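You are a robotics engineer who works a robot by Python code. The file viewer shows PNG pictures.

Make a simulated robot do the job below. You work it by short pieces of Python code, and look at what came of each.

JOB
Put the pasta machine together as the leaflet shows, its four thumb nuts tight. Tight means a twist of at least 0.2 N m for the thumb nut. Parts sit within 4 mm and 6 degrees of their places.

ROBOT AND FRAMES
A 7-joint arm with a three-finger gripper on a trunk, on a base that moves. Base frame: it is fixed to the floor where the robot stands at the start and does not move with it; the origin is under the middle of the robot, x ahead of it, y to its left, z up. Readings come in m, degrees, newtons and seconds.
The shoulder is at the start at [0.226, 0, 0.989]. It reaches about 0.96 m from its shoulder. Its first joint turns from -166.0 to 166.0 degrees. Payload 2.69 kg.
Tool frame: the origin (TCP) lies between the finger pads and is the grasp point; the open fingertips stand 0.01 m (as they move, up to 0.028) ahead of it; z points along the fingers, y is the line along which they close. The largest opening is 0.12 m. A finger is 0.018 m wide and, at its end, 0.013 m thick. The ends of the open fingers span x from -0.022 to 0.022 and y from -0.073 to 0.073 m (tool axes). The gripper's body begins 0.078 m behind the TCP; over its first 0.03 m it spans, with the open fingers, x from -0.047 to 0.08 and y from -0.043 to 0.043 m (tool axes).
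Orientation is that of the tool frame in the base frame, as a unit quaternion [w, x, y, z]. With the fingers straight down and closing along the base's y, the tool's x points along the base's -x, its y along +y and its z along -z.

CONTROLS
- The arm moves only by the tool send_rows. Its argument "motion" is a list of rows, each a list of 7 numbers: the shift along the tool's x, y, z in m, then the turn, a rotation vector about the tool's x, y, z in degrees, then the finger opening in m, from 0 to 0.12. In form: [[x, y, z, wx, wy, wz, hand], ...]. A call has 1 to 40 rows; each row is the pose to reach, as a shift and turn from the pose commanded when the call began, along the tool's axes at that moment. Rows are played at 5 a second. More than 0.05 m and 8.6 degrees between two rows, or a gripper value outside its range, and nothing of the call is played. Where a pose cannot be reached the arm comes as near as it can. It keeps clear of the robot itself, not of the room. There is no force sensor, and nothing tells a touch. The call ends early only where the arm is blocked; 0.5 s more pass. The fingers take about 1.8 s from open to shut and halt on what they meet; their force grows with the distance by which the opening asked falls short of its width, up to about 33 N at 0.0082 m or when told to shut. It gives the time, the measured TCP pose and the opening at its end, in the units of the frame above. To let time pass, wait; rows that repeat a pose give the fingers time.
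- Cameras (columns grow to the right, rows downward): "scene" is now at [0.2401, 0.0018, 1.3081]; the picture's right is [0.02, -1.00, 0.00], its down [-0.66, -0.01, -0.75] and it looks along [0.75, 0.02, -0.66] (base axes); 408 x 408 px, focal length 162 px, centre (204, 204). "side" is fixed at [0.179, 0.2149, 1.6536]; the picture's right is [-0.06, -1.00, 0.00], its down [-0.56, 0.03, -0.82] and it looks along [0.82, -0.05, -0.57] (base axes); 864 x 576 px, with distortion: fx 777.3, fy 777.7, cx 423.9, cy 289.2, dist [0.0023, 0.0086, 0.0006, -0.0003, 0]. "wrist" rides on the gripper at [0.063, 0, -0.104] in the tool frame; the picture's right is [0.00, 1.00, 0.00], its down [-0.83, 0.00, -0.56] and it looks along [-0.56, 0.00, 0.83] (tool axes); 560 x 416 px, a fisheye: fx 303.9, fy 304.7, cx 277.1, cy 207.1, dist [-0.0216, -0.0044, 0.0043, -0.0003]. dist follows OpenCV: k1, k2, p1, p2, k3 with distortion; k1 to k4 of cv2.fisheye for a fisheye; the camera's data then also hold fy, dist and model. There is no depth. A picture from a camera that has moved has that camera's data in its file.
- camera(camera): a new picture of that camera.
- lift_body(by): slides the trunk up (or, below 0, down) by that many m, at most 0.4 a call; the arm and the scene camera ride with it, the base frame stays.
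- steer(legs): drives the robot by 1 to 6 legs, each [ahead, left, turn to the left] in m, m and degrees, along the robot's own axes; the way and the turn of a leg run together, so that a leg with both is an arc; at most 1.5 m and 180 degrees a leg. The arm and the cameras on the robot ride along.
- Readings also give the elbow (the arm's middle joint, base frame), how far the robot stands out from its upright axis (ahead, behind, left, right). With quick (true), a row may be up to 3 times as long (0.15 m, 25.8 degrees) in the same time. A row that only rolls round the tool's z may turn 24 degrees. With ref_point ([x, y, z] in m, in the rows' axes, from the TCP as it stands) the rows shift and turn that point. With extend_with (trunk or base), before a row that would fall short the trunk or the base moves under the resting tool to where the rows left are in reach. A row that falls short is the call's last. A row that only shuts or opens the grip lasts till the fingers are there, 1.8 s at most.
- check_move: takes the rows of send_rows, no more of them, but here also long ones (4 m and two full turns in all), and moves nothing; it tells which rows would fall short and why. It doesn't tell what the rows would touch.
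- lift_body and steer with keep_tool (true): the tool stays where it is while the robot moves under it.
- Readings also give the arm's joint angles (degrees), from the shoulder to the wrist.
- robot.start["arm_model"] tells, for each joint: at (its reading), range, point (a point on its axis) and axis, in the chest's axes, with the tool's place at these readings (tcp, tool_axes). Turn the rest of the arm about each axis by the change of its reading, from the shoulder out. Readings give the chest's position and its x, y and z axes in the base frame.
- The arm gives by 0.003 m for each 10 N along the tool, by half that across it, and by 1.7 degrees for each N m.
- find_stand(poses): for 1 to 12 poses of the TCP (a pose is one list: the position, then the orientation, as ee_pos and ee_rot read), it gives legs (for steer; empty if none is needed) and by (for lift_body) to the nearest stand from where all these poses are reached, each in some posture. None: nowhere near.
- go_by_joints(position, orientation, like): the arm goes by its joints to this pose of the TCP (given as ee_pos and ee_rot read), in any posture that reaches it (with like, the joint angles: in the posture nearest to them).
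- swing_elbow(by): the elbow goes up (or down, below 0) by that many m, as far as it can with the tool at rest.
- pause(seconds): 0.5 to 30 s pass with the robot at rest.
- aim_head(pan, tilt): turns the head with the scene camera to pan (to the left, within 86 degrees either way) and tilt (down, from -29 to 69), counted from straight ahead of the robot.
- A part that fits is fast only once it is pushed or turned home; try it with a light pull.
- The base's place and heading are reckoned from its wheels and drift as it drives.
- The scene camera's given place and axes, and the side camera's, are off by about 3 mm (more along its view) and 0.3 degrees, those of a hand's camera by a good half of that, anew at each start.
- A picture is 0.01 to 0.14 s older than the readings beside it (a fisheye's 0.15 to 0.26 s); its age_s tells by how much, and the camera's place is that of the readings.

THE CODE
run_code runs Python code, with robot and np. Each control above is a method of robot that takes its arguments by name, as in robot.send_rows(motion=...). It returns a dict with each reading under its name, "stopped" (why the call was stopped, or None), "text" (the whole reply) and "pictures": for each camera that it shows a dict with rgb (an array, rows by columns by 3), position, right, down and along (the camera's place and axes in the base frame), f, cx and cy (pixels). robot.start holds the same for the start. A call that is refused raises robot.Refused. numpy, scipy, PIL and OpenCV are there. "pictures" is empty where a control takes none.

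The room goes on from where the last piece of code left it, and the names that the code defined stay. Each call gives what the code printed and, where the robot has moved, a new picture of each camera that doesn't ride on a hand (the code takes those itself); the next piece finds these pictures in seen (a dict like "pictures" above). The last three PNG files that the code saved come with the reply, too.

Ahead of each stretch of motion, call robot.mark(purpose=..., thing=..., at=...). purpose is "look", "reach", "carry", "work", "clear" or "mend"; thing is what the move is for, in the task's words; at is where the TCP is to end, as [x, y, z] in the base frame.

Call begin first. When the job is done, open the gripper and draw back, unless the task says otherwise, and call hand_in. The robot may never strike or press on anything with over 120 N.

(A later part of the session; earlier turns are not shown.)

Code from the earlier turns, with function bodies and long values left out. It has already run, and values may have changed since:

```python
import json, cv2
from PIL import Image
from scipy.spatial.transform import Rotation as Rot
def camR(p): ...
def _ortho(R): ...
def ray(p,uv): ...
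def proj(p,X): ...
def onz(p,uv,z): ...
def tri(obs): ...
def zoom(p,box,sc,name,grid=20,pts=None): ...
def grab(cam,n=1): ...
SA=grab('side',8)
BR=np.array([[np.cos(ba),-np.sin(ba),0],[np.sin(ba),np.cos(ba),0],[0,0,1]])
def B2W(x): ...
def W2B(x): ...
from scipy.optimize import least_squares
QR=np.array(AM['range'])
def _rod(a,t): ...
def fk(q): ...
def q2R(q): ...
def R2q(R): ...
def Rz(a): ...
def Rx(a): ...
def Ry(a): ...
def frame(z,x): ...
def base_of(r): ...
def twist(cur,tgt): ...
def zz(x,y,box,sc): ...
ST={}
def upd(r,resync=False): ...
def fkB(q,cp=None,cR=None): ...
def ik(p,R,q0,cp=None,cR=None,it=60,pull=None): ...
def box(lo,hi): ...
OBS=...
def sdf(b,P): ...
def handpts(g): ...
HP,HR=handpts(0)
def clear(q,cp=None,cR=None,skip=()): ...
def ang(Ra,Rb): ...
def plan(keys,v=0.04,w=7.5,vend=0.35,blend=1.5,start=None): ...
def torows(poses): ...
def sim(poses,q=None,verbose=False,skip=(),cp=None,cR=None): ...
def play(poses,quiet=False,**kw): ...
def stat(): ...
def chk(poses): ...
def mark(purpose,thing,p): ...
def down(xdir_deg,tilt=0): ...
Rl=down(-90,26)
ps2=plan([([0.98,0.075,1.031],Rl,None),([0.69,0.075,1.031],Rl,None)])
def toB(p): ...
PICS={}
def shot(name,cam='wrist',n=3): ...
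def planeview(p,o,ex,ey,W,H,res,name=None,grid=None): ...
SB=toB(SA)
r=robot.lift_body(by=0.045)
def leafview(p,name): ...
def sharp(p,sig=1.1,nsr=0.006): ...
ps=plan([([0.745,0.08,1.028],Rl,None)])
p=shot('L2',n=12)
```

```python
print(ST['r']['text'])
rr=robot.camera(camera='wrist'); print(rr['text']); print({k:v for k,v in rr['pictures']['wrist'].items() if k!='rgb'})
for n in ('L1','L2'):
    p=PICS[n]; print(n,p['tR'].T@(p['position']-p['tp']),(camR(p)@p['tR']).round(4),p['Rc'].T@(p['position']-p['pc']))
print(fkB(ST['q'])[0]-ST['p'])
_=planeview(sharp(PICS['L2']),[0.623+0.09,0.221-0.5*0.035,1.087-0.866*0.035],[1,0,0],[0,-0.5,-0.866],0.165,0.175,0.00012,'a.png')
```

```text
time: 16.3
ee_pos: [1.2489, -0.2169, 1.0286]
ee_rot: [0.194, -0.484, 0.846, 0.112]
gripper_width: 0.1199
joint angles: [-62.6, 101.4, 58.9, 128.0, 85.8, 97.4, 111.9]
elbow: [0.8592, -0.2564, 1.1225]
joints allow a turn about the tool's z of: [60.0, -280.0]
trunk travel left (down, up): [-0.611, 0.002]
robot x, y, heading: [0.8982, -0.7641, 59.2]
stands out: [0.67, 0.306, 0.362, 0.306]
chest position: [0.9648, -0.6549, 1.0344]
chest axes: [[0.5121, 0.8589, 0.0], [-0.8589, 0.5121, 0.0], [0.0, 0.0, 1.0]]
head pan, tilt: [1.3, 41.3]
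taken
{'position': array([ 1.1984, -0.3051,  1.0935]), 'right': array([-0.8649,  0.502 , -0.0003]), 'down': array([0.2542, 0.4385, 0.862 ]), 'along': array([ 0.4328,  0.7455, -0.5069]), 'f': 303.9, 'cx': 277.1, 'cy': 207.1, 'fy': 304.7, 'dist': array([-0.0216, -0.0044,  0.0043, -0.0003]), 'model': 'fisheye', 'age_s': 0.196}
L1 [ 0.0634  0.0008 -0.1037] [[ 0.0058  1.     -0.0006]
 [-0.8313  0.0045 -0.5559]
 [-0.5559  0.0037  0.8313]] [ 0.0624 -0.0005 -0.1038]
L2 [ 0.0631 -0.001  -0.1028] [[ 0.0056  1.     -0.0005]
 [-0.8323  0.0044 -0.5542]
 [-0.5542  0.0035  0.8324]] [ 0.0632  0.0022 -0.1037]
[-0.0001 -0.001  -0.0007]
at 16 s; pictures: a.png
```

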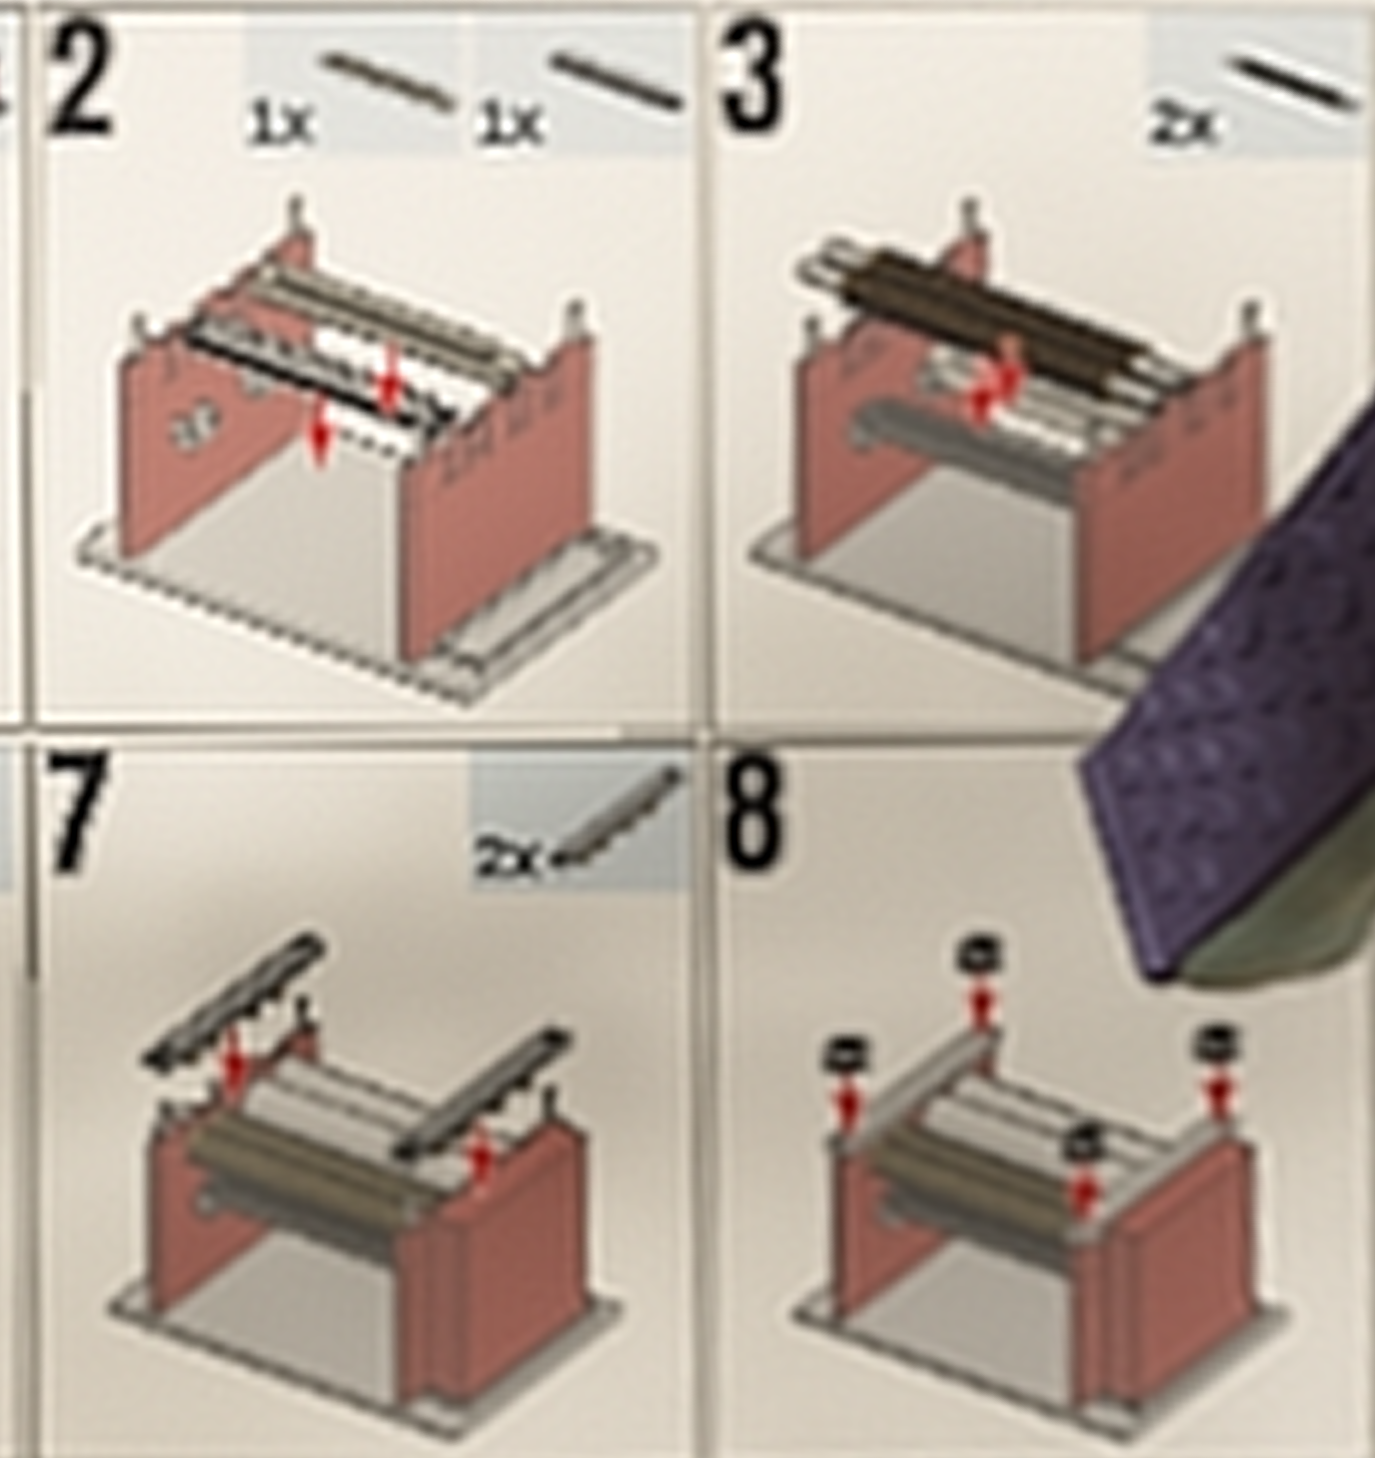

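```python
SA=grab('side',1)  # arm is in view now; keep the first averaged picture for the parts
c=lambda x,y:(420+x/6-.5,160+y/6-.5)
for k,uv in {'base nl':c(100,668),'base nr':c(532,785),'base fr':c(773,478),'Lplate bot back':c(143,634),'Lplate bot front':c(555,750),'Rplate bot front':c(727,520)}.items(): print(k,onz(SB,uv,0.829))
for z in (0.92,0.93,0.935):
  print(z,[onz(SB,uv,z).round(3)[:2] for uv in (c(145,360),c(572,462),c(350,158),c(752,243))])
zoom(SB,(425,165,565,305),9,'a.png',grid=10)
_=planeview(SB,[0.14,0.56,0.84],[1,0,0],[0,-1,0],0.5,0.54,0.0004,'b.png')
```

```text
base nl [0.739  0.4656 0.829 ]
base nr [0.7405 0.3159 0.829 ]
base fr [0.9525 0.312  0.829 ]
Lplate bot back [0.7637 0.4621 0.829 ]
Lplate bot front [0.7619 0.3167 0.829 ]
Rplate bot front [0.9189 0.3165 0.829 ]
0.92 [array([0.782, 0.472]), array([0.784, 0.326]), array([0.942, 0.471]), array([0.946, 0.326])]
0.93 [array([0.766, 0.464]), array([0.768, 0.321]), array([0.924, 0.463]), array([0.928, 0.32 ])]
0.935 [array([0.758, 0.46 ]), array([0.76 , 0.318]), array([0.914, 0.459]), array([0.918, 0.317])]
at 16 s; pictures: a.png, b.png
```

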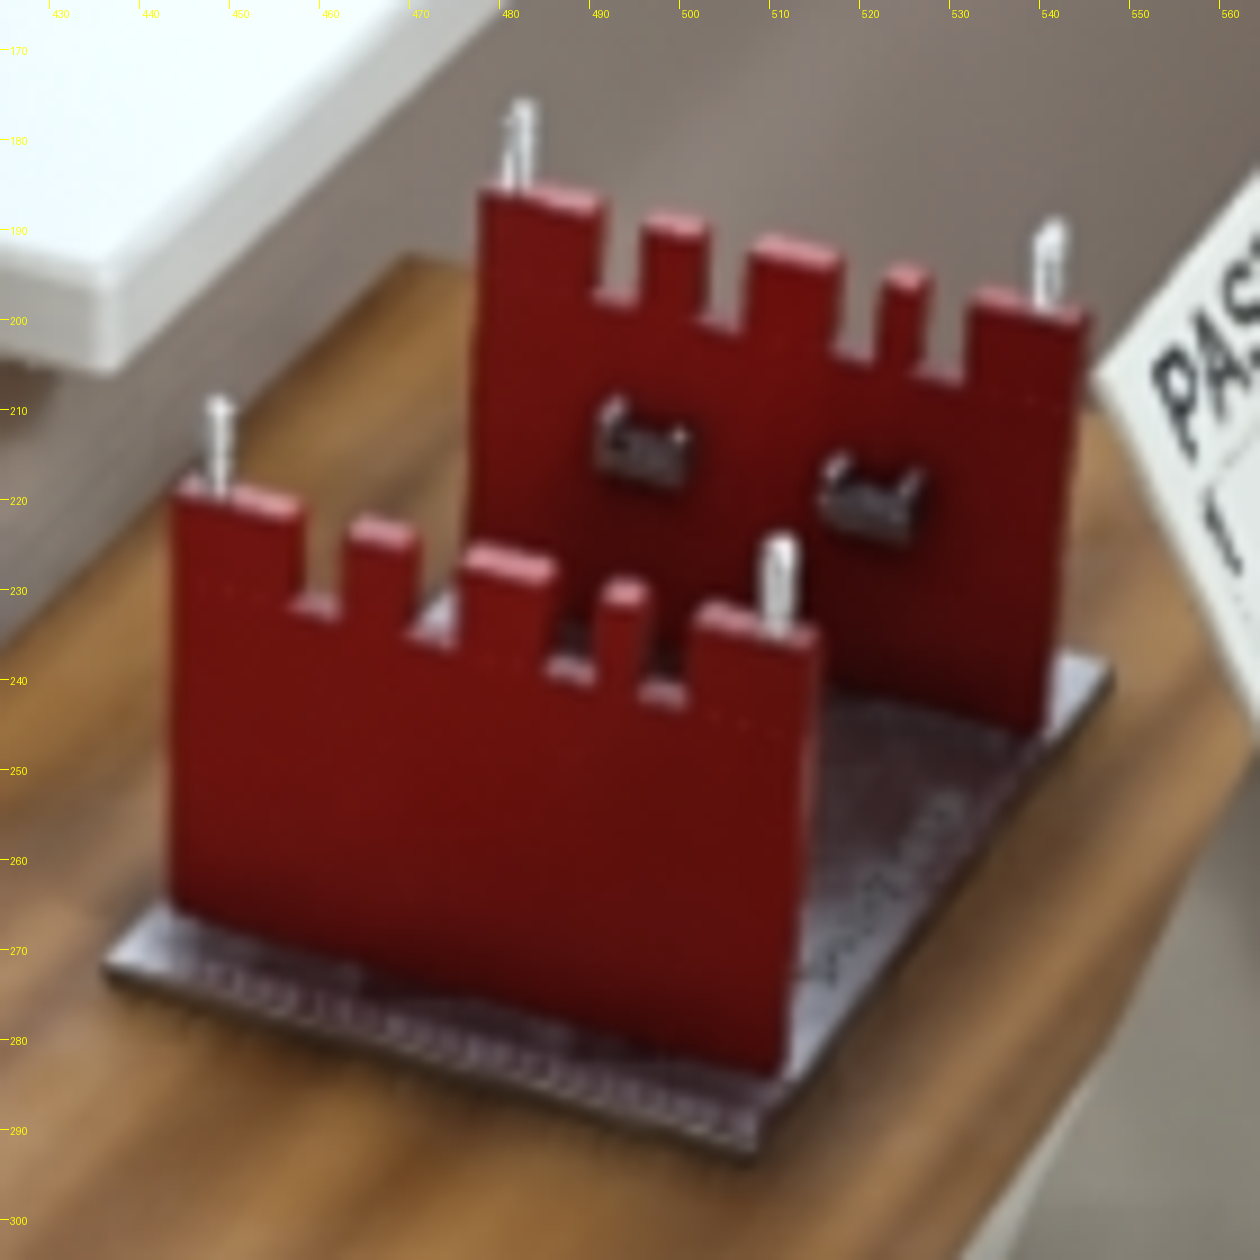

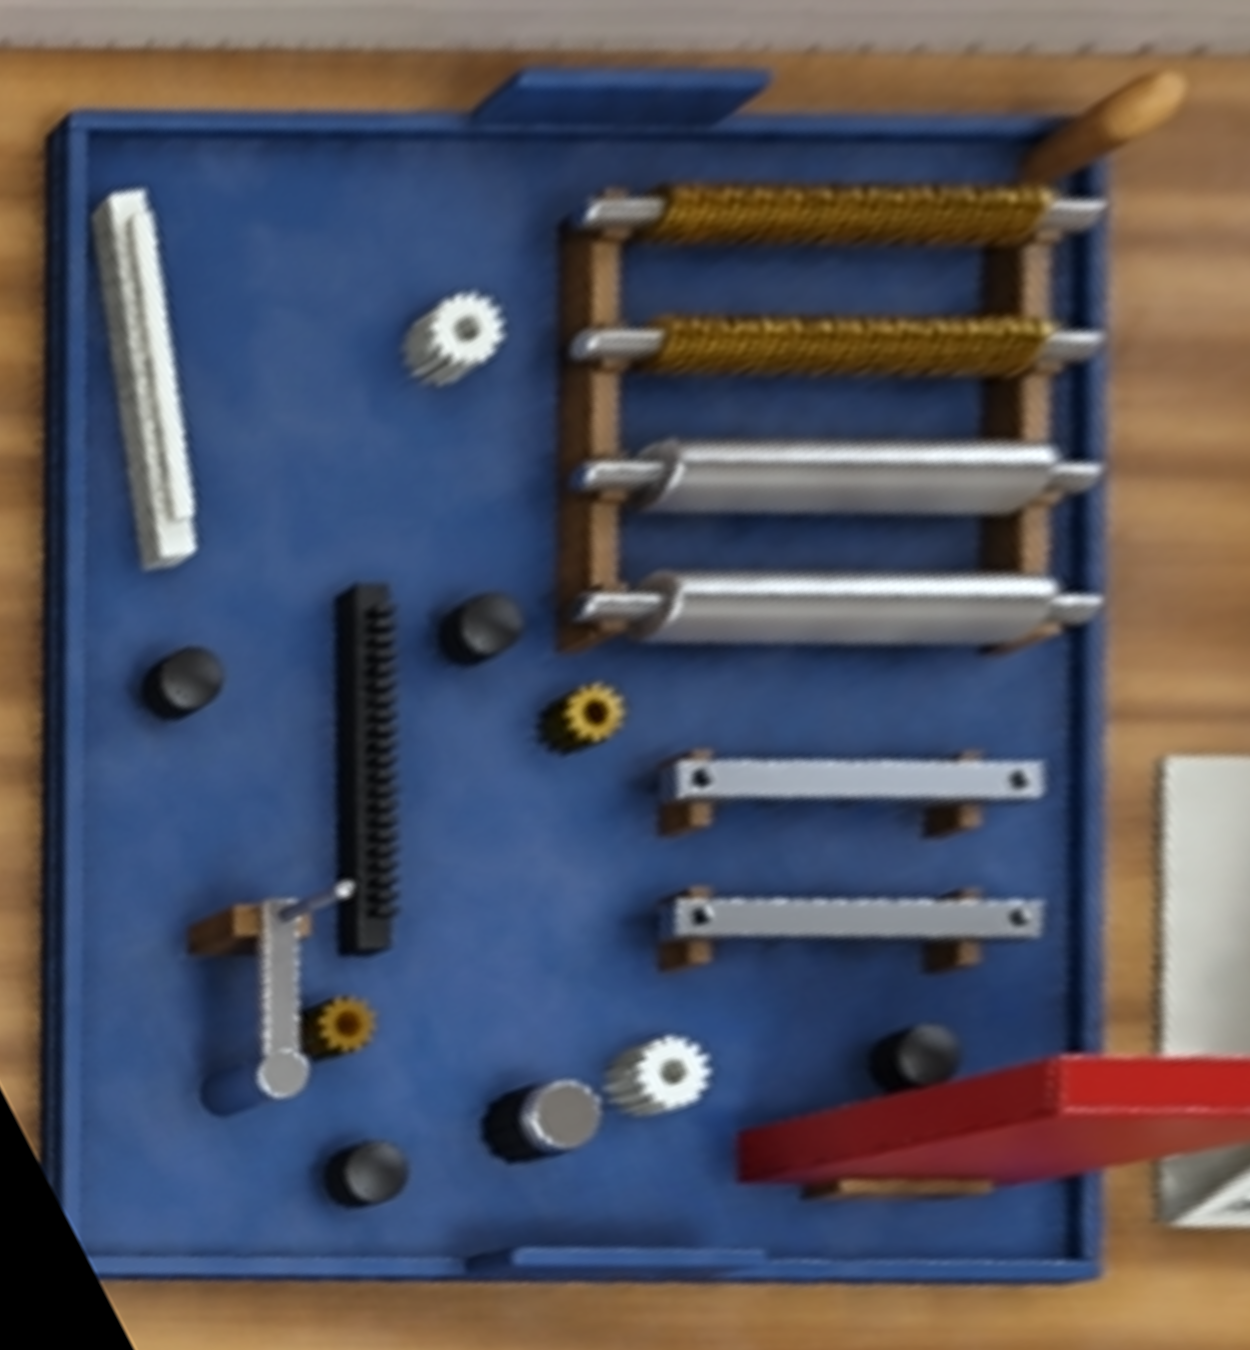

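```python
RT0=np.diag([-1.,1,-1]); LA=np.hypot(0.0353,0.36); DEL=np.degrees(np.arctan2(0.0353,0.36))
def zyz(R,sgn=1):
    b=np.degrees(np.arccos(np.clip(R[2,2],-1,1))); a=np.degrees(np.arctan2(R[1,2],R[0,2])); c=np.degrees(np.arctan2(R[2,1],-R[2,0]))
    if sgn<0: a,b,c=a+180,-b,c+180
    return (np.array([-a,-b,-c])+180)%360-180
def aik(p,R,psi,cp=None,cR=None,wsign=1):
    """psi: 0 elbow up, >0 elbow to the left"""
    cp=ST['cp'] if cp is None else cp; cR=ST['cR'] if cR is None else cR
    Rc=cR.T@R; W=cR.T@(np.array(p)-cp)-0.2354*Rc[:,2]-np.array([0.1,0,0]); d=np.linalg.norm(W)
    if d>2*LA: return None
    n=W/d; up=np.array([0,0,1.])-n*n[2]; up/=np.linalg.norm(up); lf=np.cross(up,n)
    e=np.cos(np.radians(psi))*up+np.sin(np.radians(psi))*lf; h=np.arccos(d/2/LA)
    q4=2*np.degrees(h)+2*DEL; a=h+np.radians(DEL); dz=np.cos(a)*n+np.sin(a)*e; dx=np.sin(a)*n-np.cos(a)*e
    R3=np.c_[dx,np.cross(-dz,dx),-dz]; q123=zyz(R3,-1); q567=zyz((R3@Ry(-q4)).T@Rc@RT0,-wsign)
    return np.r_[q123,q4,q567]
def swivel(q):
    _,_,pts,_=fk(q); W=pts[5]-pts[1];n=W/np.linalg.norm(W); up=np.array([0,0,1.])-n*n[2]; up/=np.linalg.norm(up); e=pts[3]-pts[1]
    return np.degrees(np.arctan2(e@np.cross(up,n),e@up))
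print(ST['q'],swivel(ST['q']),aik(ST['p'],ST['R'],swivel(ST['q'])))
def chest(u,v,hd=90,z=1.035): return np.array([u,v,z])+Rz(hd)@np.array([0.1254,0,0]),Rz(hd)
def options(p,R,cp=None,cR=None,skip=(),step=10,j7=True):
    out=[]
    for ws in (1,-1):
        for psi in range(-130,131,step):
            q=aik(p,R,psi,cp,cR,ws)
            if q is None: continue
            n=7 if j7 else 6
            if ((q<QR[:,0])|(q>QR[:,1]))[:n].any(): continue
            out.append((ws,psi,clear(q,cp,cR,skip),q))
    return out
OBS['machine']=box([0.763,0.318,0.82],[0.925,0.462,0.935])
keyp={'scraper':([0.19,0.41,0.85],down(0)),'comb':([0.28,0.25,0.85],down(0)),'cutter':([0.465,0.47,0.86],down(0)),'nutF':([0.27,0.085,0.85],down(0)),'coverT':([0.5,0.1,0.95],down(0)),
'm_comb':([0.845,0.362,0.905],down(180)),'m_high':([0.845,0.42,1.0],down(180)),'studRB':([0.922,0.452,0.97],down(180)),'studRF':([0.922,0.33,0.96],down(180)),'coverM':([0.94,0.39,1.04],down(180))}
for ub in (0.45,0.52,0.6,0.68):
    cp,cR=chest(ub,-0.335); print('stand',ub)
    for k,(p,R) in keyp.items():
        o=[x for x in options(p,R,cp,cR,skip=('machine','cover'),j7=False) if x[0]==1]
        print('  ',k,' '.join(f"{x[1]}:{int(x[2][0]*1000)}" for x in o))
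```

```text
[-62.6 101.4  58.9 128.   85.8  97.4 111.9] 93.02712596664347 [-62.4741 101.4505  58.9178 127.7871  85.8596  97.4595 112.1211]
stand 0.45
   scraper -120:52 -110:61 -100:45 -90:34 -80:34 -70:48 -60:74 -50:87 50:87 60:87 70:87 80:87 90:87 100:87 110:85 120:52
   comb -110:-37 -100:-62 -90:-76 -80:-43 -70:4 -60:54 60:104 70:104 80:104 90:104 100:104 110:61
   cutter -120:-53 -110:-72 -100:-75 -90:-56 -80:-41 -70:-11 -60:18 -50:27 50:27 60:27 70:27 80:27 90:27 100:27 110:27 120:27
   nutF 
   coverT 
   m_comb -110:-51 -100:-38 -90:-24 -80:-11 -70:2 -60:13 -50:24 50:46 60:33 70:21 80:10 90:2 100:0 110:3
   m_high -110:1 -100:15 -90:28 -80:41 -70:53 -60:63 -50:73 -40:77 40:60 50:49 60:37 70:24 80:10 90:-3 100:-17 110:-29
   studRB 
   studRF -110:2 -100:12 -90:23 -80:33 -70:42 -60:50 -50:53 50:47 60:26 70:5 80:-17 90:-37 100:-52 110:-61
   coverM 
stand 0.52
   scraper -120:63 -110:55 -100:43 -90:33 -80:31 -70:42 -60:62 -50:87 -40:87 40:87 50:87 60:87 70:87 80:87 90:87 100:87 110:87 120:64
   comb -110:-38 -100:-57 -90:-64 -80:-58 -70:-10 -60:38 60:104 70:104 80:104 90:104 100:104 110:77
   cutter -120:-60 -110:-56 -100:-72 -90:-75 -80:-53 -70:-24 -60:9 -50:27 50:27 60:27 70:27 80:27 90:27 100:27 110:27 120:27
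   nutF -110:5 -100:-14 -90:-41 -80:-41 -70:5 -60:59 60:104 70:104 80:104 90:104 100:104 110:104
   coverT 
   m_comb -110:-53 -100:-39 -90:-24 -80:-8 -70:6 -60:20 -50:32 50:56 60:43 70:28 80:14 90:5 100:4 110:11
   m_high -100:15 -90:34 -80:49 -70:64 -60:77 60:59 70:42 80:24 90:8 100:-8
   studRB -130:-28 -120:-20 -110:-14 -100:-7 -90:1 -80:9 -70:17 -60:24 -50:31 -40:36 -30:37 30:16 40:7 50:-2 60:-13 70:-24 80:-35 90:-47 100:-58 110:-68 120:-73 130:-75
   studRF -110:0 -100:14 -90:27 -80:39 -70:47 -60:53 60:45 70:19 80:-6 90:-28 100:-44 110:-44
   coverM -100:47 -90:59 -80:71 -70:82 -60:90 -50:98 50:55 60:39 70:22 80:5 90:-12 100:-28
stand 0.6
   scraper -130:51 -120:43 -110:39 -100:37 -90:36 -80:35 -70:41 -60:53 -50:70 -40:87 -30:87 30:87 40:87 50:87 60:87 70:87 80:87 90:87 100:87 110:87 120:86 130:66
   comb -110:-46 -100:-52 -90:-59 -80:-53 -70:-16 -60:25 60:104 70:104 80:104 90:104 100:104 110:92
   cutter -120:-66 -110:-59 -100:-57 -90:-70 -80:-68 -70:-34 -60:-2 -50:27 50:27 60:27 70:27 80:27 90:27 100:27 110:27 120:27
   nutF -110:-16 -100:-23 -90:-34 -80:-37 -70:1 -60:49 60:104 70:104 80:104 90:104 100:104 110:104
   coverT -100:-47 -90:1 -80:52 -70:60 70:60 80:60 90:60 100:60
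   m_comb -110:-58 -100:-43 -90:-25 -80:-7 -70:9 -60:25 60:47 70:27 80:9 90:-3 100:-3 110:9
   m_high -100:10 -90:33 -80:52 -70:70 -60:77 60:71 70:48 80:26 90:6 100:-11
   studRB -110:-31 -100:-14 -90:4 -80:20 -70:36 -60:45 -50:45 50:38 60:18 70:-3 80:-24 90:-43 100:-59 110:-58
   studRF -100:12 -90:28 -80:40 -70:50 -60:53 60:53 70:29 80:-1 90:-26 100:-40
   coverM -100:50 -90:65 -80:81 -70:95 -60:107 60:63 70:38 80:12 90:-13 100:-36
stand 0.68
   scraper -130:62 -120:60 -110:59 -100:60 -90:61 -80:64 -70:68 -60:73 -50:78 -40:84 40:87 50:87 60:87 70:87 80:87 90:87 100:87 110:87 120:87 130:87
   comb -110:-42 -100:-55 -90:-59 -80:-56 -70:-25 -60:11 -50:48 50:104 60:104 70:104 80:104 90:104 100:104 110:102
   cutter -120:-57 -110:-50 -100:-63 -90:-55 -80:-61 -70:-37 -60:-11 -50:15 -40:27 40:27 50:27 60:27 70:27 80:27 90:27 100:27 110:27 120:27
   nutF -110:-35 -100:-42 -90:-45 -80:-46 -70:-9 -60:36 60:104 70:104 80:104 90:104 100:104 110:104
   coverT -100:-70 -90:-55 -80:0 -70:56 70:60 80:60 90:60 100:60
   m_comb -110:-47 -100:-41 -90:-25 -80:-7 -70:11 -60:28 60:45 70:23 80:-2 90:-21 100:-20 110:-4
   m_high -100:1 -90:27 -80:53 -70:73 70:50 80:22 90:-4 100:-25
   studRB -110:-39 -100:-18 -90:4 -80:25 -70:45 -60:45 60:36 70:9 80:-18 90:-43 100:-59 110:-59
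   studRF -100:7 -90:26 -80:41 -70:52 -60:53 60:53 70:35 80:-1 90:-32 100:-47
   coverM -100:46 -90:65 -80:84 -70:101 70:48 80:17 90:-13 100:-39
at 16 s; pictures: none, as the robot has not moved
```

```python
cp,cR=chest(0.58,-0.345)
for k,p in {'scraper':[0.19,0.41,0.85],'comb':[0.28,0.25,0.85],'cutter':[0.465,0.47,0.86],'roller':[0.465,0.32,0.86],'bar':[0.48,0.2,0.86],'mid':[0.55,0.40,1.0],'m_comb':[0.845,0.362,0.91],'m_high':[0.845,0.42,1.0],'studRB':[0.922,0.452,0.97],'studLF':[0.766,0.33,0.97]}.items():
    for psi in (60,75):
        q=aik(p,down(-90),psi,cp,cR); print(k,psi,None if q is None else (q.round(0),fkB(q,cp,cR)[2][3].round(2),clear(q,cp,cR,('machine',))))
print(aik([0.845,0.362,0.91],down(0),60,cp,cR).round(0))
```

```text
scraper 60 (array([ -63.,  108.,  115.,   60.,   61.,   80., -170.]), array([0.28, 0.06, 1.13]), (0.087, 'wrist-wall'))
scraper 75 (array([ -66.,  101.,  101.,   60.,   75.,   86., -172.]), array([0.27, 0.06, 1.1 ]), (0.087, 'wrist-wall'))
comb 60 (array([-92., 118., 103., 108.,  66.,  70., 171.]), array([ 0.26, -0.09,  1.2 ]), (0.104, 'hand-bench'))
comb 75 (array([-93., 106.,  94., 108.,  76.,  82., 167.]), array([ 0.23, -0.11,  1.13]), (0.104, 'hand-bench'))
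cutter 60 (array([-47., 113., 111.,  78.,  62.,  76., 157.]), array([0.35, 0.13, 1.16]), (0.027, 'wrist-wall'))
cutter 75 (array([-50., 104.,  98.,  78.,  75.,  85., 153.]), array([0.33, 0.13, 1.12]), (0.027, 'wrist-wall'))
roller 60 (array([-70., 119., 101., 113.,  66.,  70., 145.]), array([0.29, 0.02, 1.2 ]), (0.114, 'hand-bench'))
roller 75 (array([-72., 107.,  92., 113.,  75.,  82., 140.]), array([0.26, 0.02, 1.14]), (0.114, 'hand-bench'))
bar 60 (array([-87., 122.,  92., 135.,  68.,  67., 137.]), array([ 0.27, -0.07,  1.22]), (0.008, 'hand-cover'))
bar 75 (array([-87., 108.,  86., 135.,  75.,  80., 132.]), array([ 0.24, -0.07,  1.15]), (0.008, 'hand-cover'))
mid 60 (array([-52., 126.,  95.,  90.,  54.,  86., 145.]), array([0.37, 0.09, 1.24]), (0.082, 'wrist-shelf'))
mid 75 (array([-52., 115.,  85.,  90.,  65.,  95., 140.]), array([0.34, 0.11, 1.19]), (0.082, 'wrist-shelf'))
m_comb 60 (array([-15., 119., 104.,  90.,  60.,  78., 113.]), array([0.53, 0.2 , 1.2 ]), (0.045, 'fore-leaf'))
m_comb 75 (array([-17., 109.,  92.,  90.,  71.,  88., 108.]), array([0.51, 0.22, 1.15]), (0.017, 'fore-leaf'))
m_high 60 (array([ -9., 122., 104.,  69.,  55.,  90., 125.]), array([0.56, 0.19, 1.22]), (0.064, 'elbow-leaf'))
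m_high 75 (array([-10., 114.,  91.,  69.,  67.,  97., 120.]), array([0.55, 0.21, 1.18]), (0.032, 'elbow-leaf'))
studRB 60 (array([  8., 115., 112.,  47.,  57.,  92., 129.]), array([0.66, 0.2 , 1.17]), (0.007, 'elbow-leaf'))
studRB 75 (array([  7., 109.,  98.,  47.,  71.,  97., 126.]), array([0.65, 0.22, 1.15]), (-0.02, 'elbow-leaf'))
studLF 60 (array([-32., 125.,  93., 100.,  56.,  81., 115.]), array([0.45, 0.15, 1.24]), (0.022, 'hand-leaf'))
studLF 75 (array([-32., 114.,  84., 100.,  66.,  91., 110.]), array([0.44, 0.18, 1.18]), (0.022, 'hand-leaf'))
[-15. 119. 104.  90.  60.  78.  23.]
at 16 s; pictures: none, as the robot has not moved
```

```python
b=base_of(ST['r']); bB=W2B([b[0],b[1],0]); print(bB)
standB=np.r_[B2W([0.58,-0.345,0])[:2],59.6]
d=np.array([0.58,-0.345,0])-bB
look=np.array([0.19,0.41,0.96])
ps=plan([([0.60,0.085,1.03],down(-40,14),None),([0.46,0.135,1.02],down(28,4),0.09),(look-d,down(96),0.06)],w=8)
print(len(ps),sim(ps),chk(ps))
mark('reach','scraper',look)
if play(ps):
    p=shot('T0',n=6); zoom(sharp(p),(0,0,560,340),2.4,'a.png')
    print(swivel(ST['q']))
```

```text
[ 0.7161 -0.5701  0.    ]
27 (array([-64.0474, 102.4026,  83.9853,  52.5267,  83.6449, 102.2305,   3.7829]), np.float64(0.0), (0.06, 'hand-leaf', 13)) would fall short: row 25 (row 25: joint 7 at its end (1 is at the shoulder); short by 0.008 m and 184.0 degrees; another posture of the arm reaches the last pose; with extend_with the robot looks for a place from which the rows are in reach)
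t 22.9 p [0.325  0.1844 0.9602] err mm [-1.2 -0.5  0.2] deg [-0.26  0.26  0.  ] w 0.0604 q [-64.2 104.8  89.   52.2  78.9  99.9   4.5] elbow [ 0.423 -0.156  1.128] chest z 1.035
84.26642913494076
at 23 s; pictures: scene, side, a.png
```

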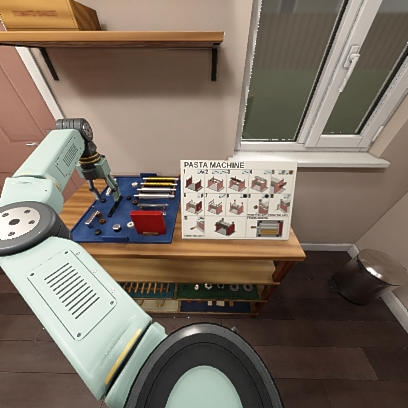

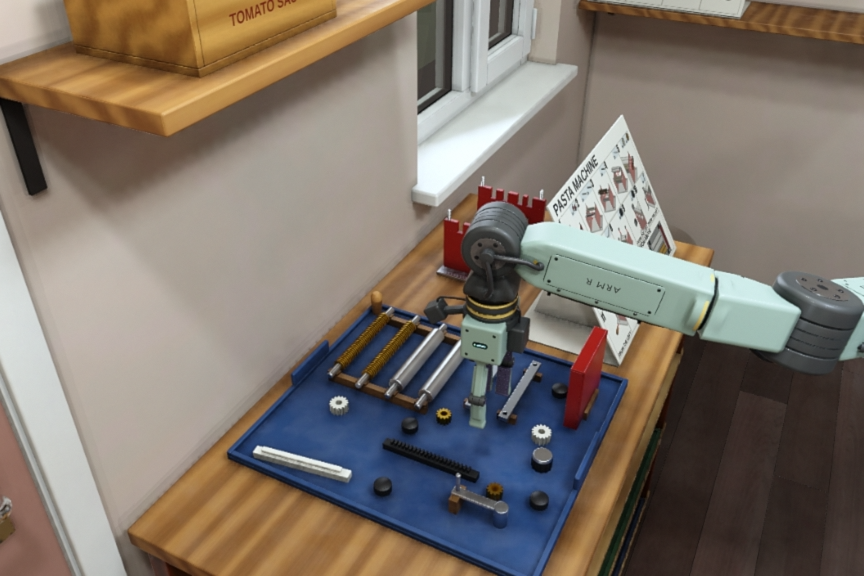

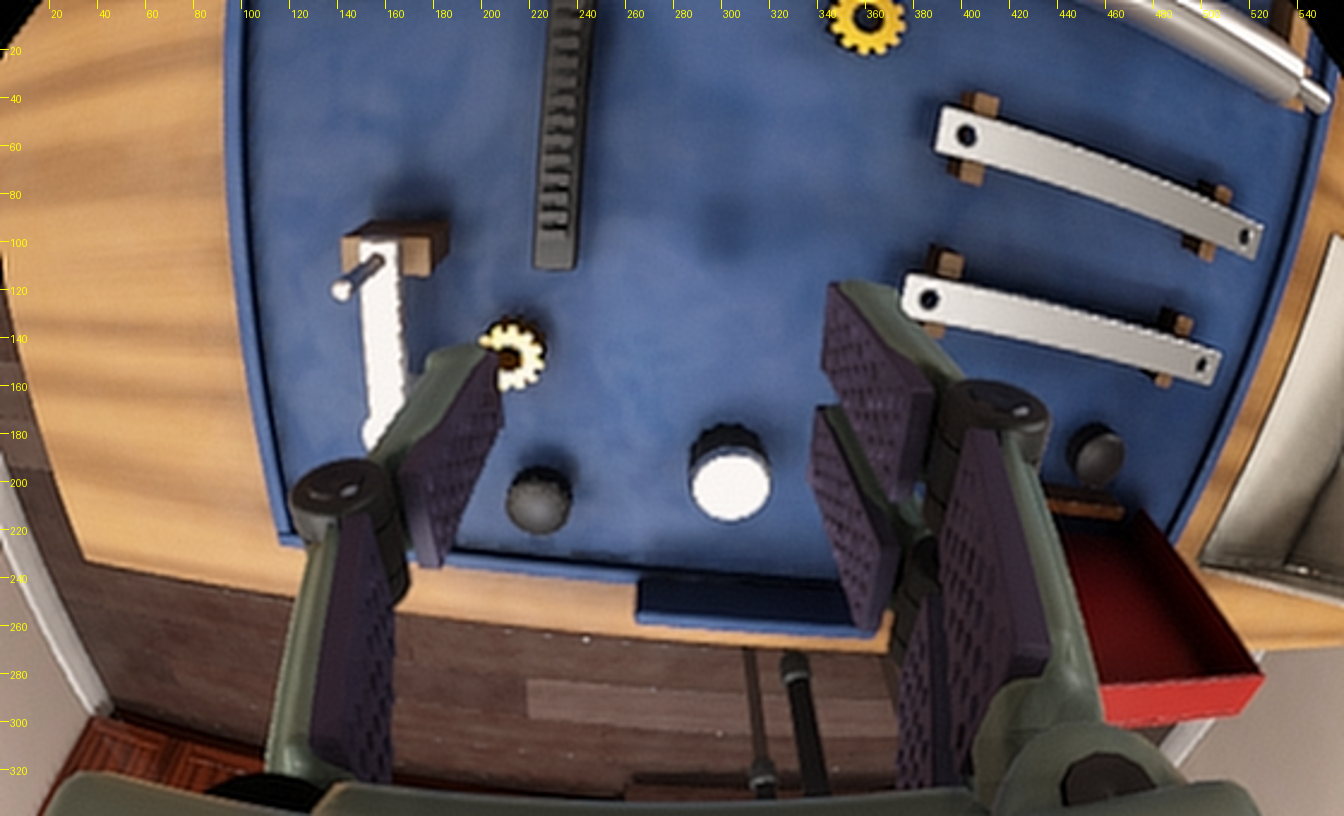

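```python
tw=twist(base_of(ST['r']),standB); print(tw)
r=robot.steer(legs=[tw]); upd(r,True); print(r['stopped']); stat(); print(W2B(np.r_[base_of(r)[:2],0]),base_of(r)[2])
p=shot('T1',n=6); zoom(sharp(p),(0,0,560,340),2.4,'a.png')
```

```text
[0.224610467012734, 0.1369280853733493, 0.3999999999999986]
None
t 25.0 p [0.1825 0.4033 0.9605] err mm [0. 0. 0.] deg [0. 0. 0.] w 0.0604 q [-64.2 104.8  89.   52.2  78.9  99.9   4.5] elbow [0.283 0.062 1.127] chest z 1.034
[ 0.5835 -0.3453  0.    ] 59.6
at 25 s; pictures: scene, side, a.png
```

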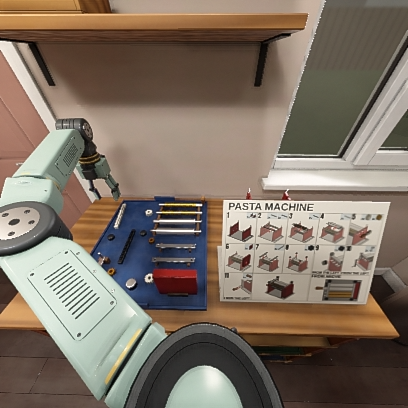

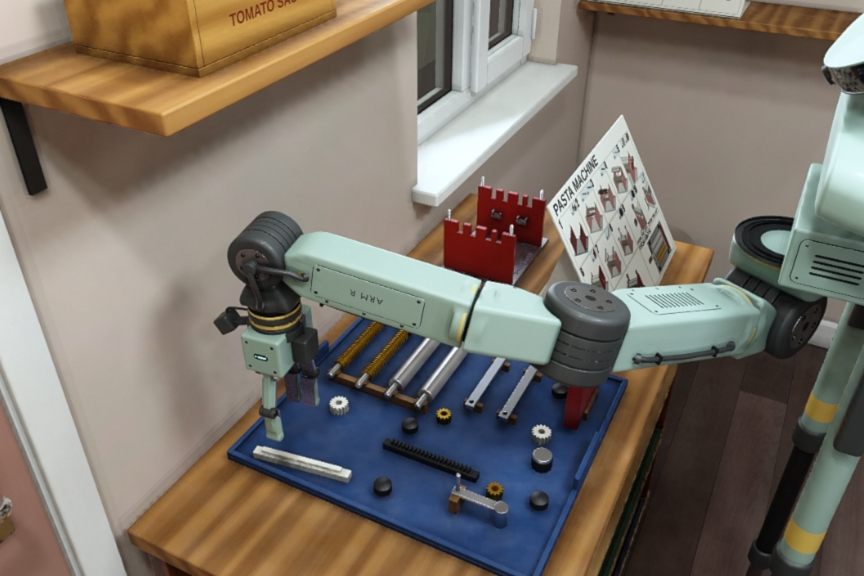

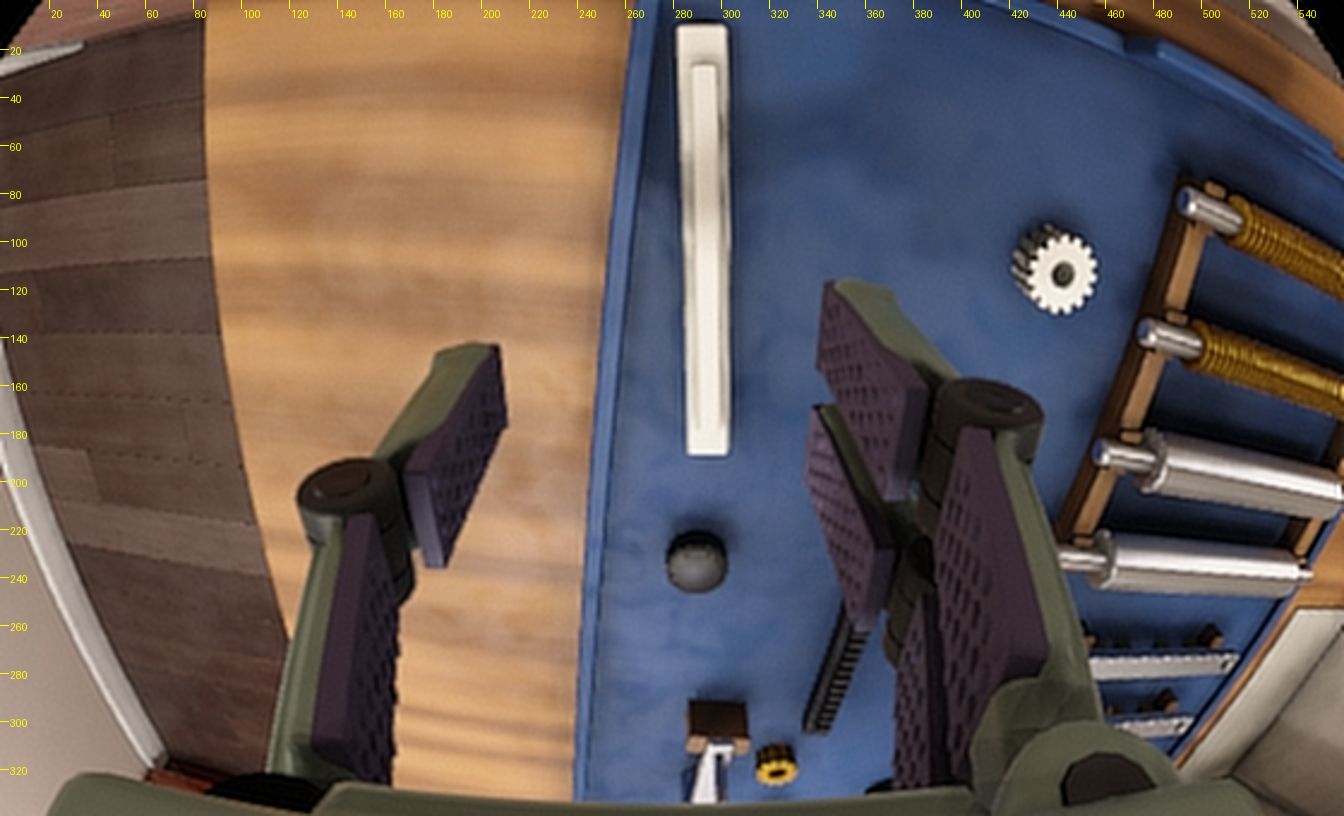

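```python
zoom(SB,(220,300,620,540),3.6,'a.png')
_=planeview(sharp(PICS['T1']),[0.14,0.52,0.84],[1,0,0],[0,-1,0],0.32,0.32,0.00025,'b.png')
```

```text
at 25 s; pictures: a.png, b.png
```

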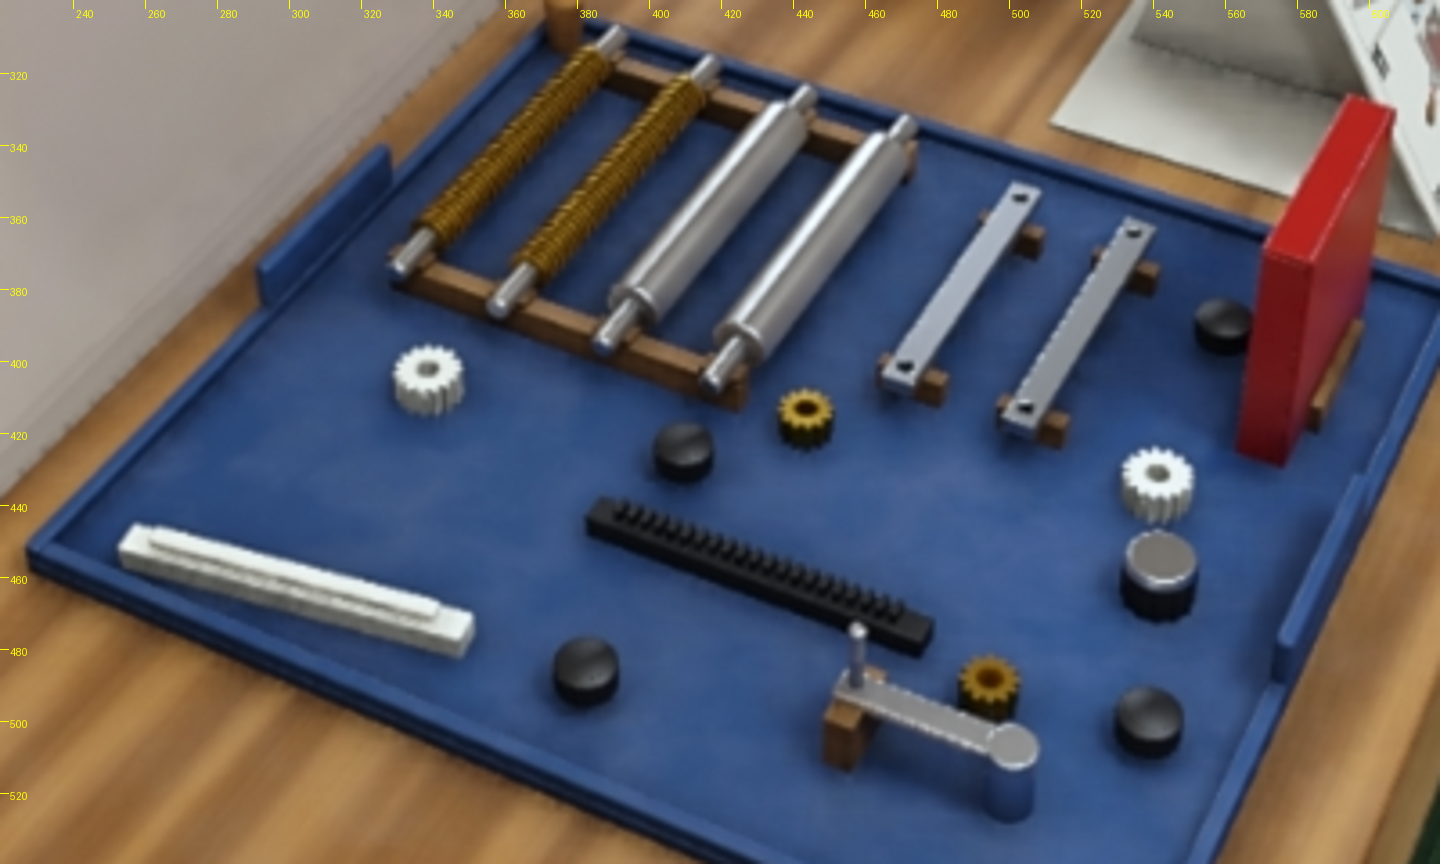

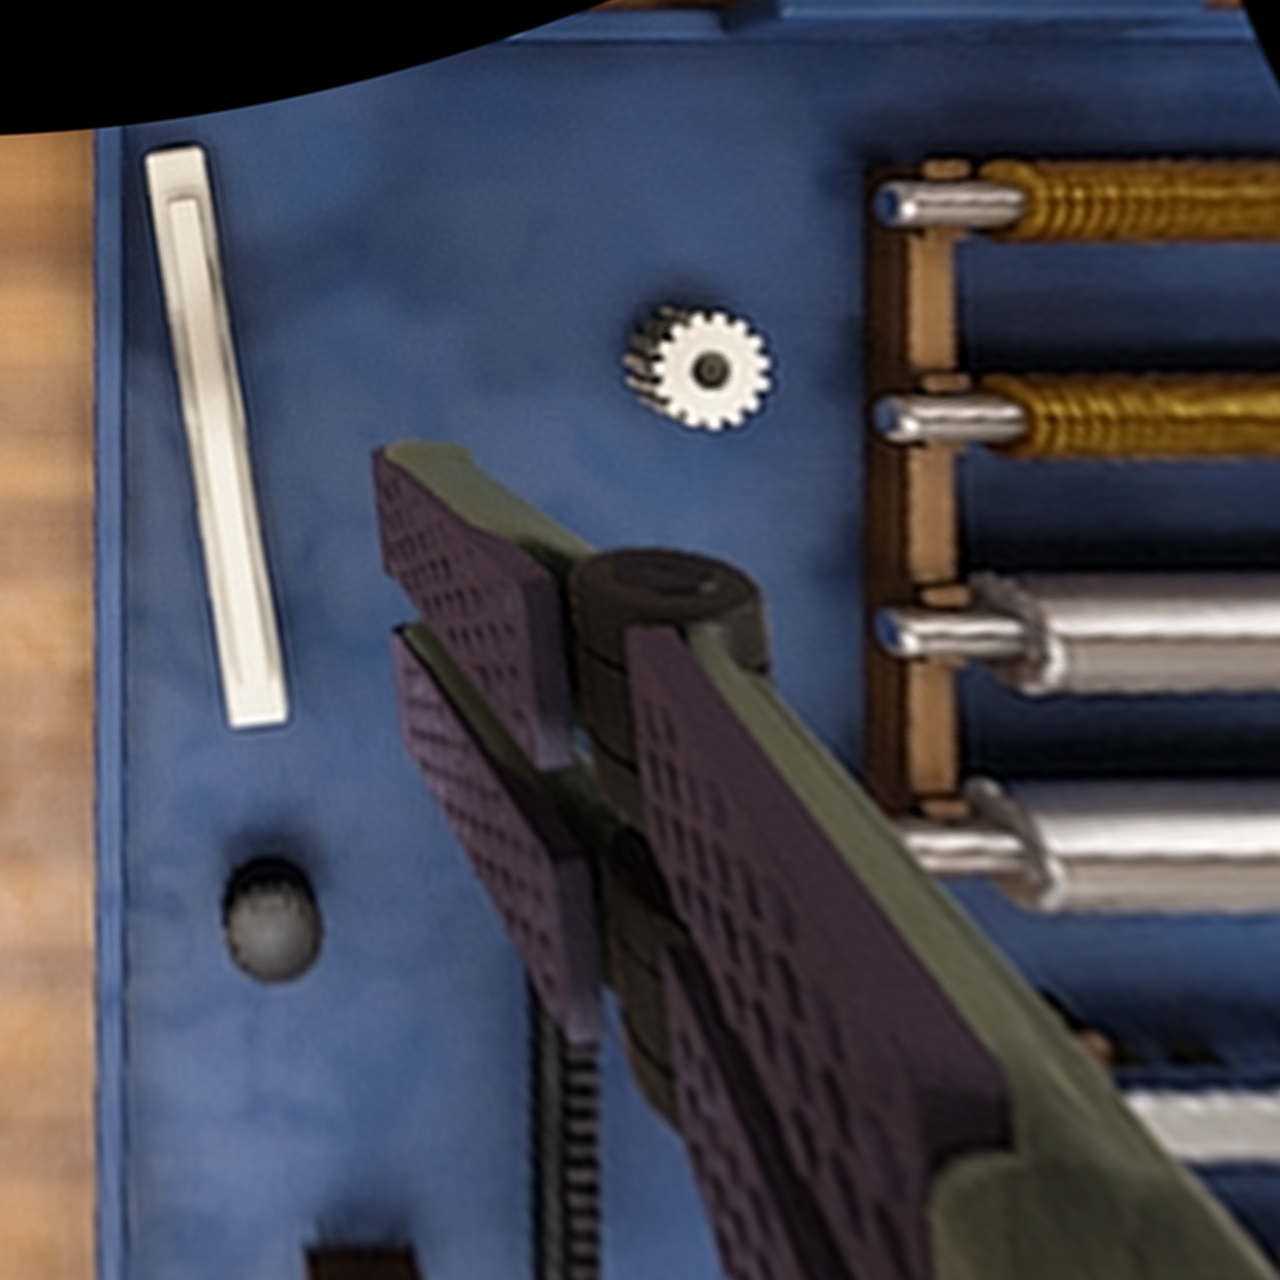

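```python
sv=lambda x,y:zz(x,y,(220,300),3.6); wv=lambda x,y:zz(x,y,(0,0),2.4)
O={'scrA':{'S':sv(120,543),'T1':wv(677,26)},'scrB':{'S':sv(136,524),'T1':wv(726,25)},'scrC':{'S':sv(461,637),'T1':wv(688,454)},'scrD':{'S':sv(474,615),'T1':wv(729,454)},
'w1':{'S':sv(428.5,369),'T1':wv(1063,273)},'b2':{'S':sv(989.5,678),'T1':wv(778,772),'T0':wv(509,359)},
'ax1':{'S':sv(399,269),'T1':wv(1185,201)},'ax2':{'S':sv(498,308),'T1':wv(1147,333)},'ax3':{'S':sv(603,344),'T1':wv(1102,454)},
'b1':{'S':sv(806,408),'T0':wv(867,17)},'h1':{'S':sv(905,366),'T0':wv(966,135)},'h2':{'S':sv(1020,198),'T0':wv(1244,236),'T1':wv(1221,662)},'h3':{'S':sv(1025,408),'T0':wv(929,299)},'h4':{'S':sv(1133,233),'T0':wv(1202,364)},
'dial':{'S':sv(1161,557),'T0':wv(731,486)},'pin':{'S':sv(857,629),'T0':wv(341,291)},'combC':{'S':sv(920,641),'T0':wv(533,268)},'combD':{'S':sv(934,620),'T0':wv(576,269)}}
def moved(p,d,c=(0.4,0.3,0.85)):
    R=Rot.from_rotvec(d[3:6]).as_matrix(); q=dict(p); c=np.array(c)
    q['position']=R@(p['position']-c)+c+d[:3]
    for k in ('right','down','along'): q[k]=R@p[k]
    return q
names=list(O); cams={'S':SB,'T0':PICS['T0'],'T1':PICS['T1']}
X0=np.array([tri([(cams[c],np.array(uv)) for c,uv in O[n].items()])[0] for n in names])
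def res(x):
    cs={'S':moved(SB,x[:6],SB['position']),'T0':moved(PICS['T0'],np.r_[x[6:9],0,0,x[9]]),'T1':PICS['T1']}
    X=x[10:].reshape(-1,3); r=[]
    for i,n in enumerate(names):
        for c,uv in O[n].items(): r+=list((proj(cs[c],X[i])-uv)/0.4)
    return np.r_[r,x[:3]/[0.01,0.01,0.003],x[3:6]/[0.005,0.005,0.01],x[6:8]/0.006,x[8]/0.001,x[9]/0.006]
so=least_squares(res,np.r_[np.zeros(10),X0.ravel()],x_scale=0.001); print(so.x[:10],np.abs(so.fun).max())
cov=np.sqrt(np.diag(np.linalg.inv(so.jac.T@so.jac)))
for i,n in enumerate(names): print(n,so.x[10+3*i:13+3*i],cov[10+3*i:13+3*i])
SB2=moved(SB,so.x[:6],SB['position'])
```

```text
[-0.0004 -0.0022  0.     -0.0007  0.0044  0.0053 -0.0035  0.0012 -0.0022 -0.001 ] 2.218502903008125
scrA [0.1764 0.4809 0.8411] [0.0003 0.0003 0.0021]
scrB [0.1904 0.4835 0.8376] [0.0003 0.0003 0.0021]
scrC [0.1983 0.3374 0.8385] [0.0004 0.001  0.0017]
scrD [0.2124 0.339  0.8374] [0.0004 0.001  0.0017]
w1 [0.3181 0.4278 0.8389] [0.0012 0.0004 0.0019]
b2 [0.272  0.1507 0.8394] [0.0007 0.002  0.0015]
ax1 [0.3582 0.4687 0.846 ] [0.0017 0.0004 0.002 ]
ax2 [0.3575 0.4167 0.8473] [0.0015 0.0005 0.0017]
ax3 [0.3577 0.3649 0.8478] [0.0014 0.0008 0.0016]
b1 [0.3695 0.2754 0.8395] [0.0014 0.0012 0.002 ]
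h1 [0.404 0.246 0.847] [0.0017 0.0014 0.002 ]
h2 [0.53   0.2461 0.8453] [0.0023 0.0014 0.0015]
h3 [0.404  0.1914 0.8472] [0.0016 0.0017 0.0018]
h4 [0.5294 0.1918 0.8466] [0.0026 0.0017 0.002 ]
dial [0.3517 0.1134 0.8464] [0.0013 0.0022 0.0016]
pin [0.2332 0.188  0.8852] [0.0006 0.0018 0.0015]
combC [0.2784 0.1821 0.8369] [0.0008 0.0018 0.0017]
combD [0.292  0.1822 0.835 ] [0.0009 0.0018 0.0017]
at 25 s; pictures: none, as the robot has not moved
```

```python
def toolcam(p):
    q=dict(p); q['position']=np.array([0.063,0,-0.104]); R=_ortho(np.mean([camR(x)@x['tR'] for x in PICS.values() if x.get('model')=='fisheye'],0))
    q['right'],q['down'],q['along']=R; return q
for n,p in PICS.items(): print(n,p['tR'].T@(p['position']-p['tp']),Rot.from_matrix((camR(p)@p['tR'])@camR(toolcam(p)).T).as_rotvec(degrees=True))
def tile(ims,name,cols=2):
    w=max(i.size[0] for i in ims);h=max(i.size[1] for i in ims);rows=(len(ims)+cols-1)//cols
    o=Image.new('RGB',(w*cols,h*rows))
    for k,i in enumerate(ims): o.paste(i,((k%cols)*w,(k//cols)*h))
    o.save(name)
def gam(p,g=0.6):
    q=dict(p); q['rgb']=(255*(p['rgb']/255.)**g).astype(np.uint8); return q
a=gam(sharp(PICS['L2'],1.0,0.02));b=gam(sharp(PICS['T1'],1.0,0.02))
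tile([zoom(a,(60,140,160,270),6,'t.png',10),zoom(a,(390,120,490,250),6,'t.png',10),zoom(b,(140,120,240,250),6,'t.png',10),zoom(b,(320,100,420,230),6,'t.png',10)],'a.png')
import os; os.remove('t.png')
```

```text
L1 [ 0.0634  0.0008 -0.1037] [ 0.0874  0.0458 -0.0033]
L2 [ 0.0631 -0.001  -0.1028] [-0.0261  0.0575 -0.0092]
T0 [ 0.0633 -0.0012 -0.103 ] [-0.0215 -0.0984  0.0434]
T1 [ 0.064  -0.0004 -0.1021] [-0.0398 -0.0049 -0.0309]
at 25 s; pictures: a.png
```

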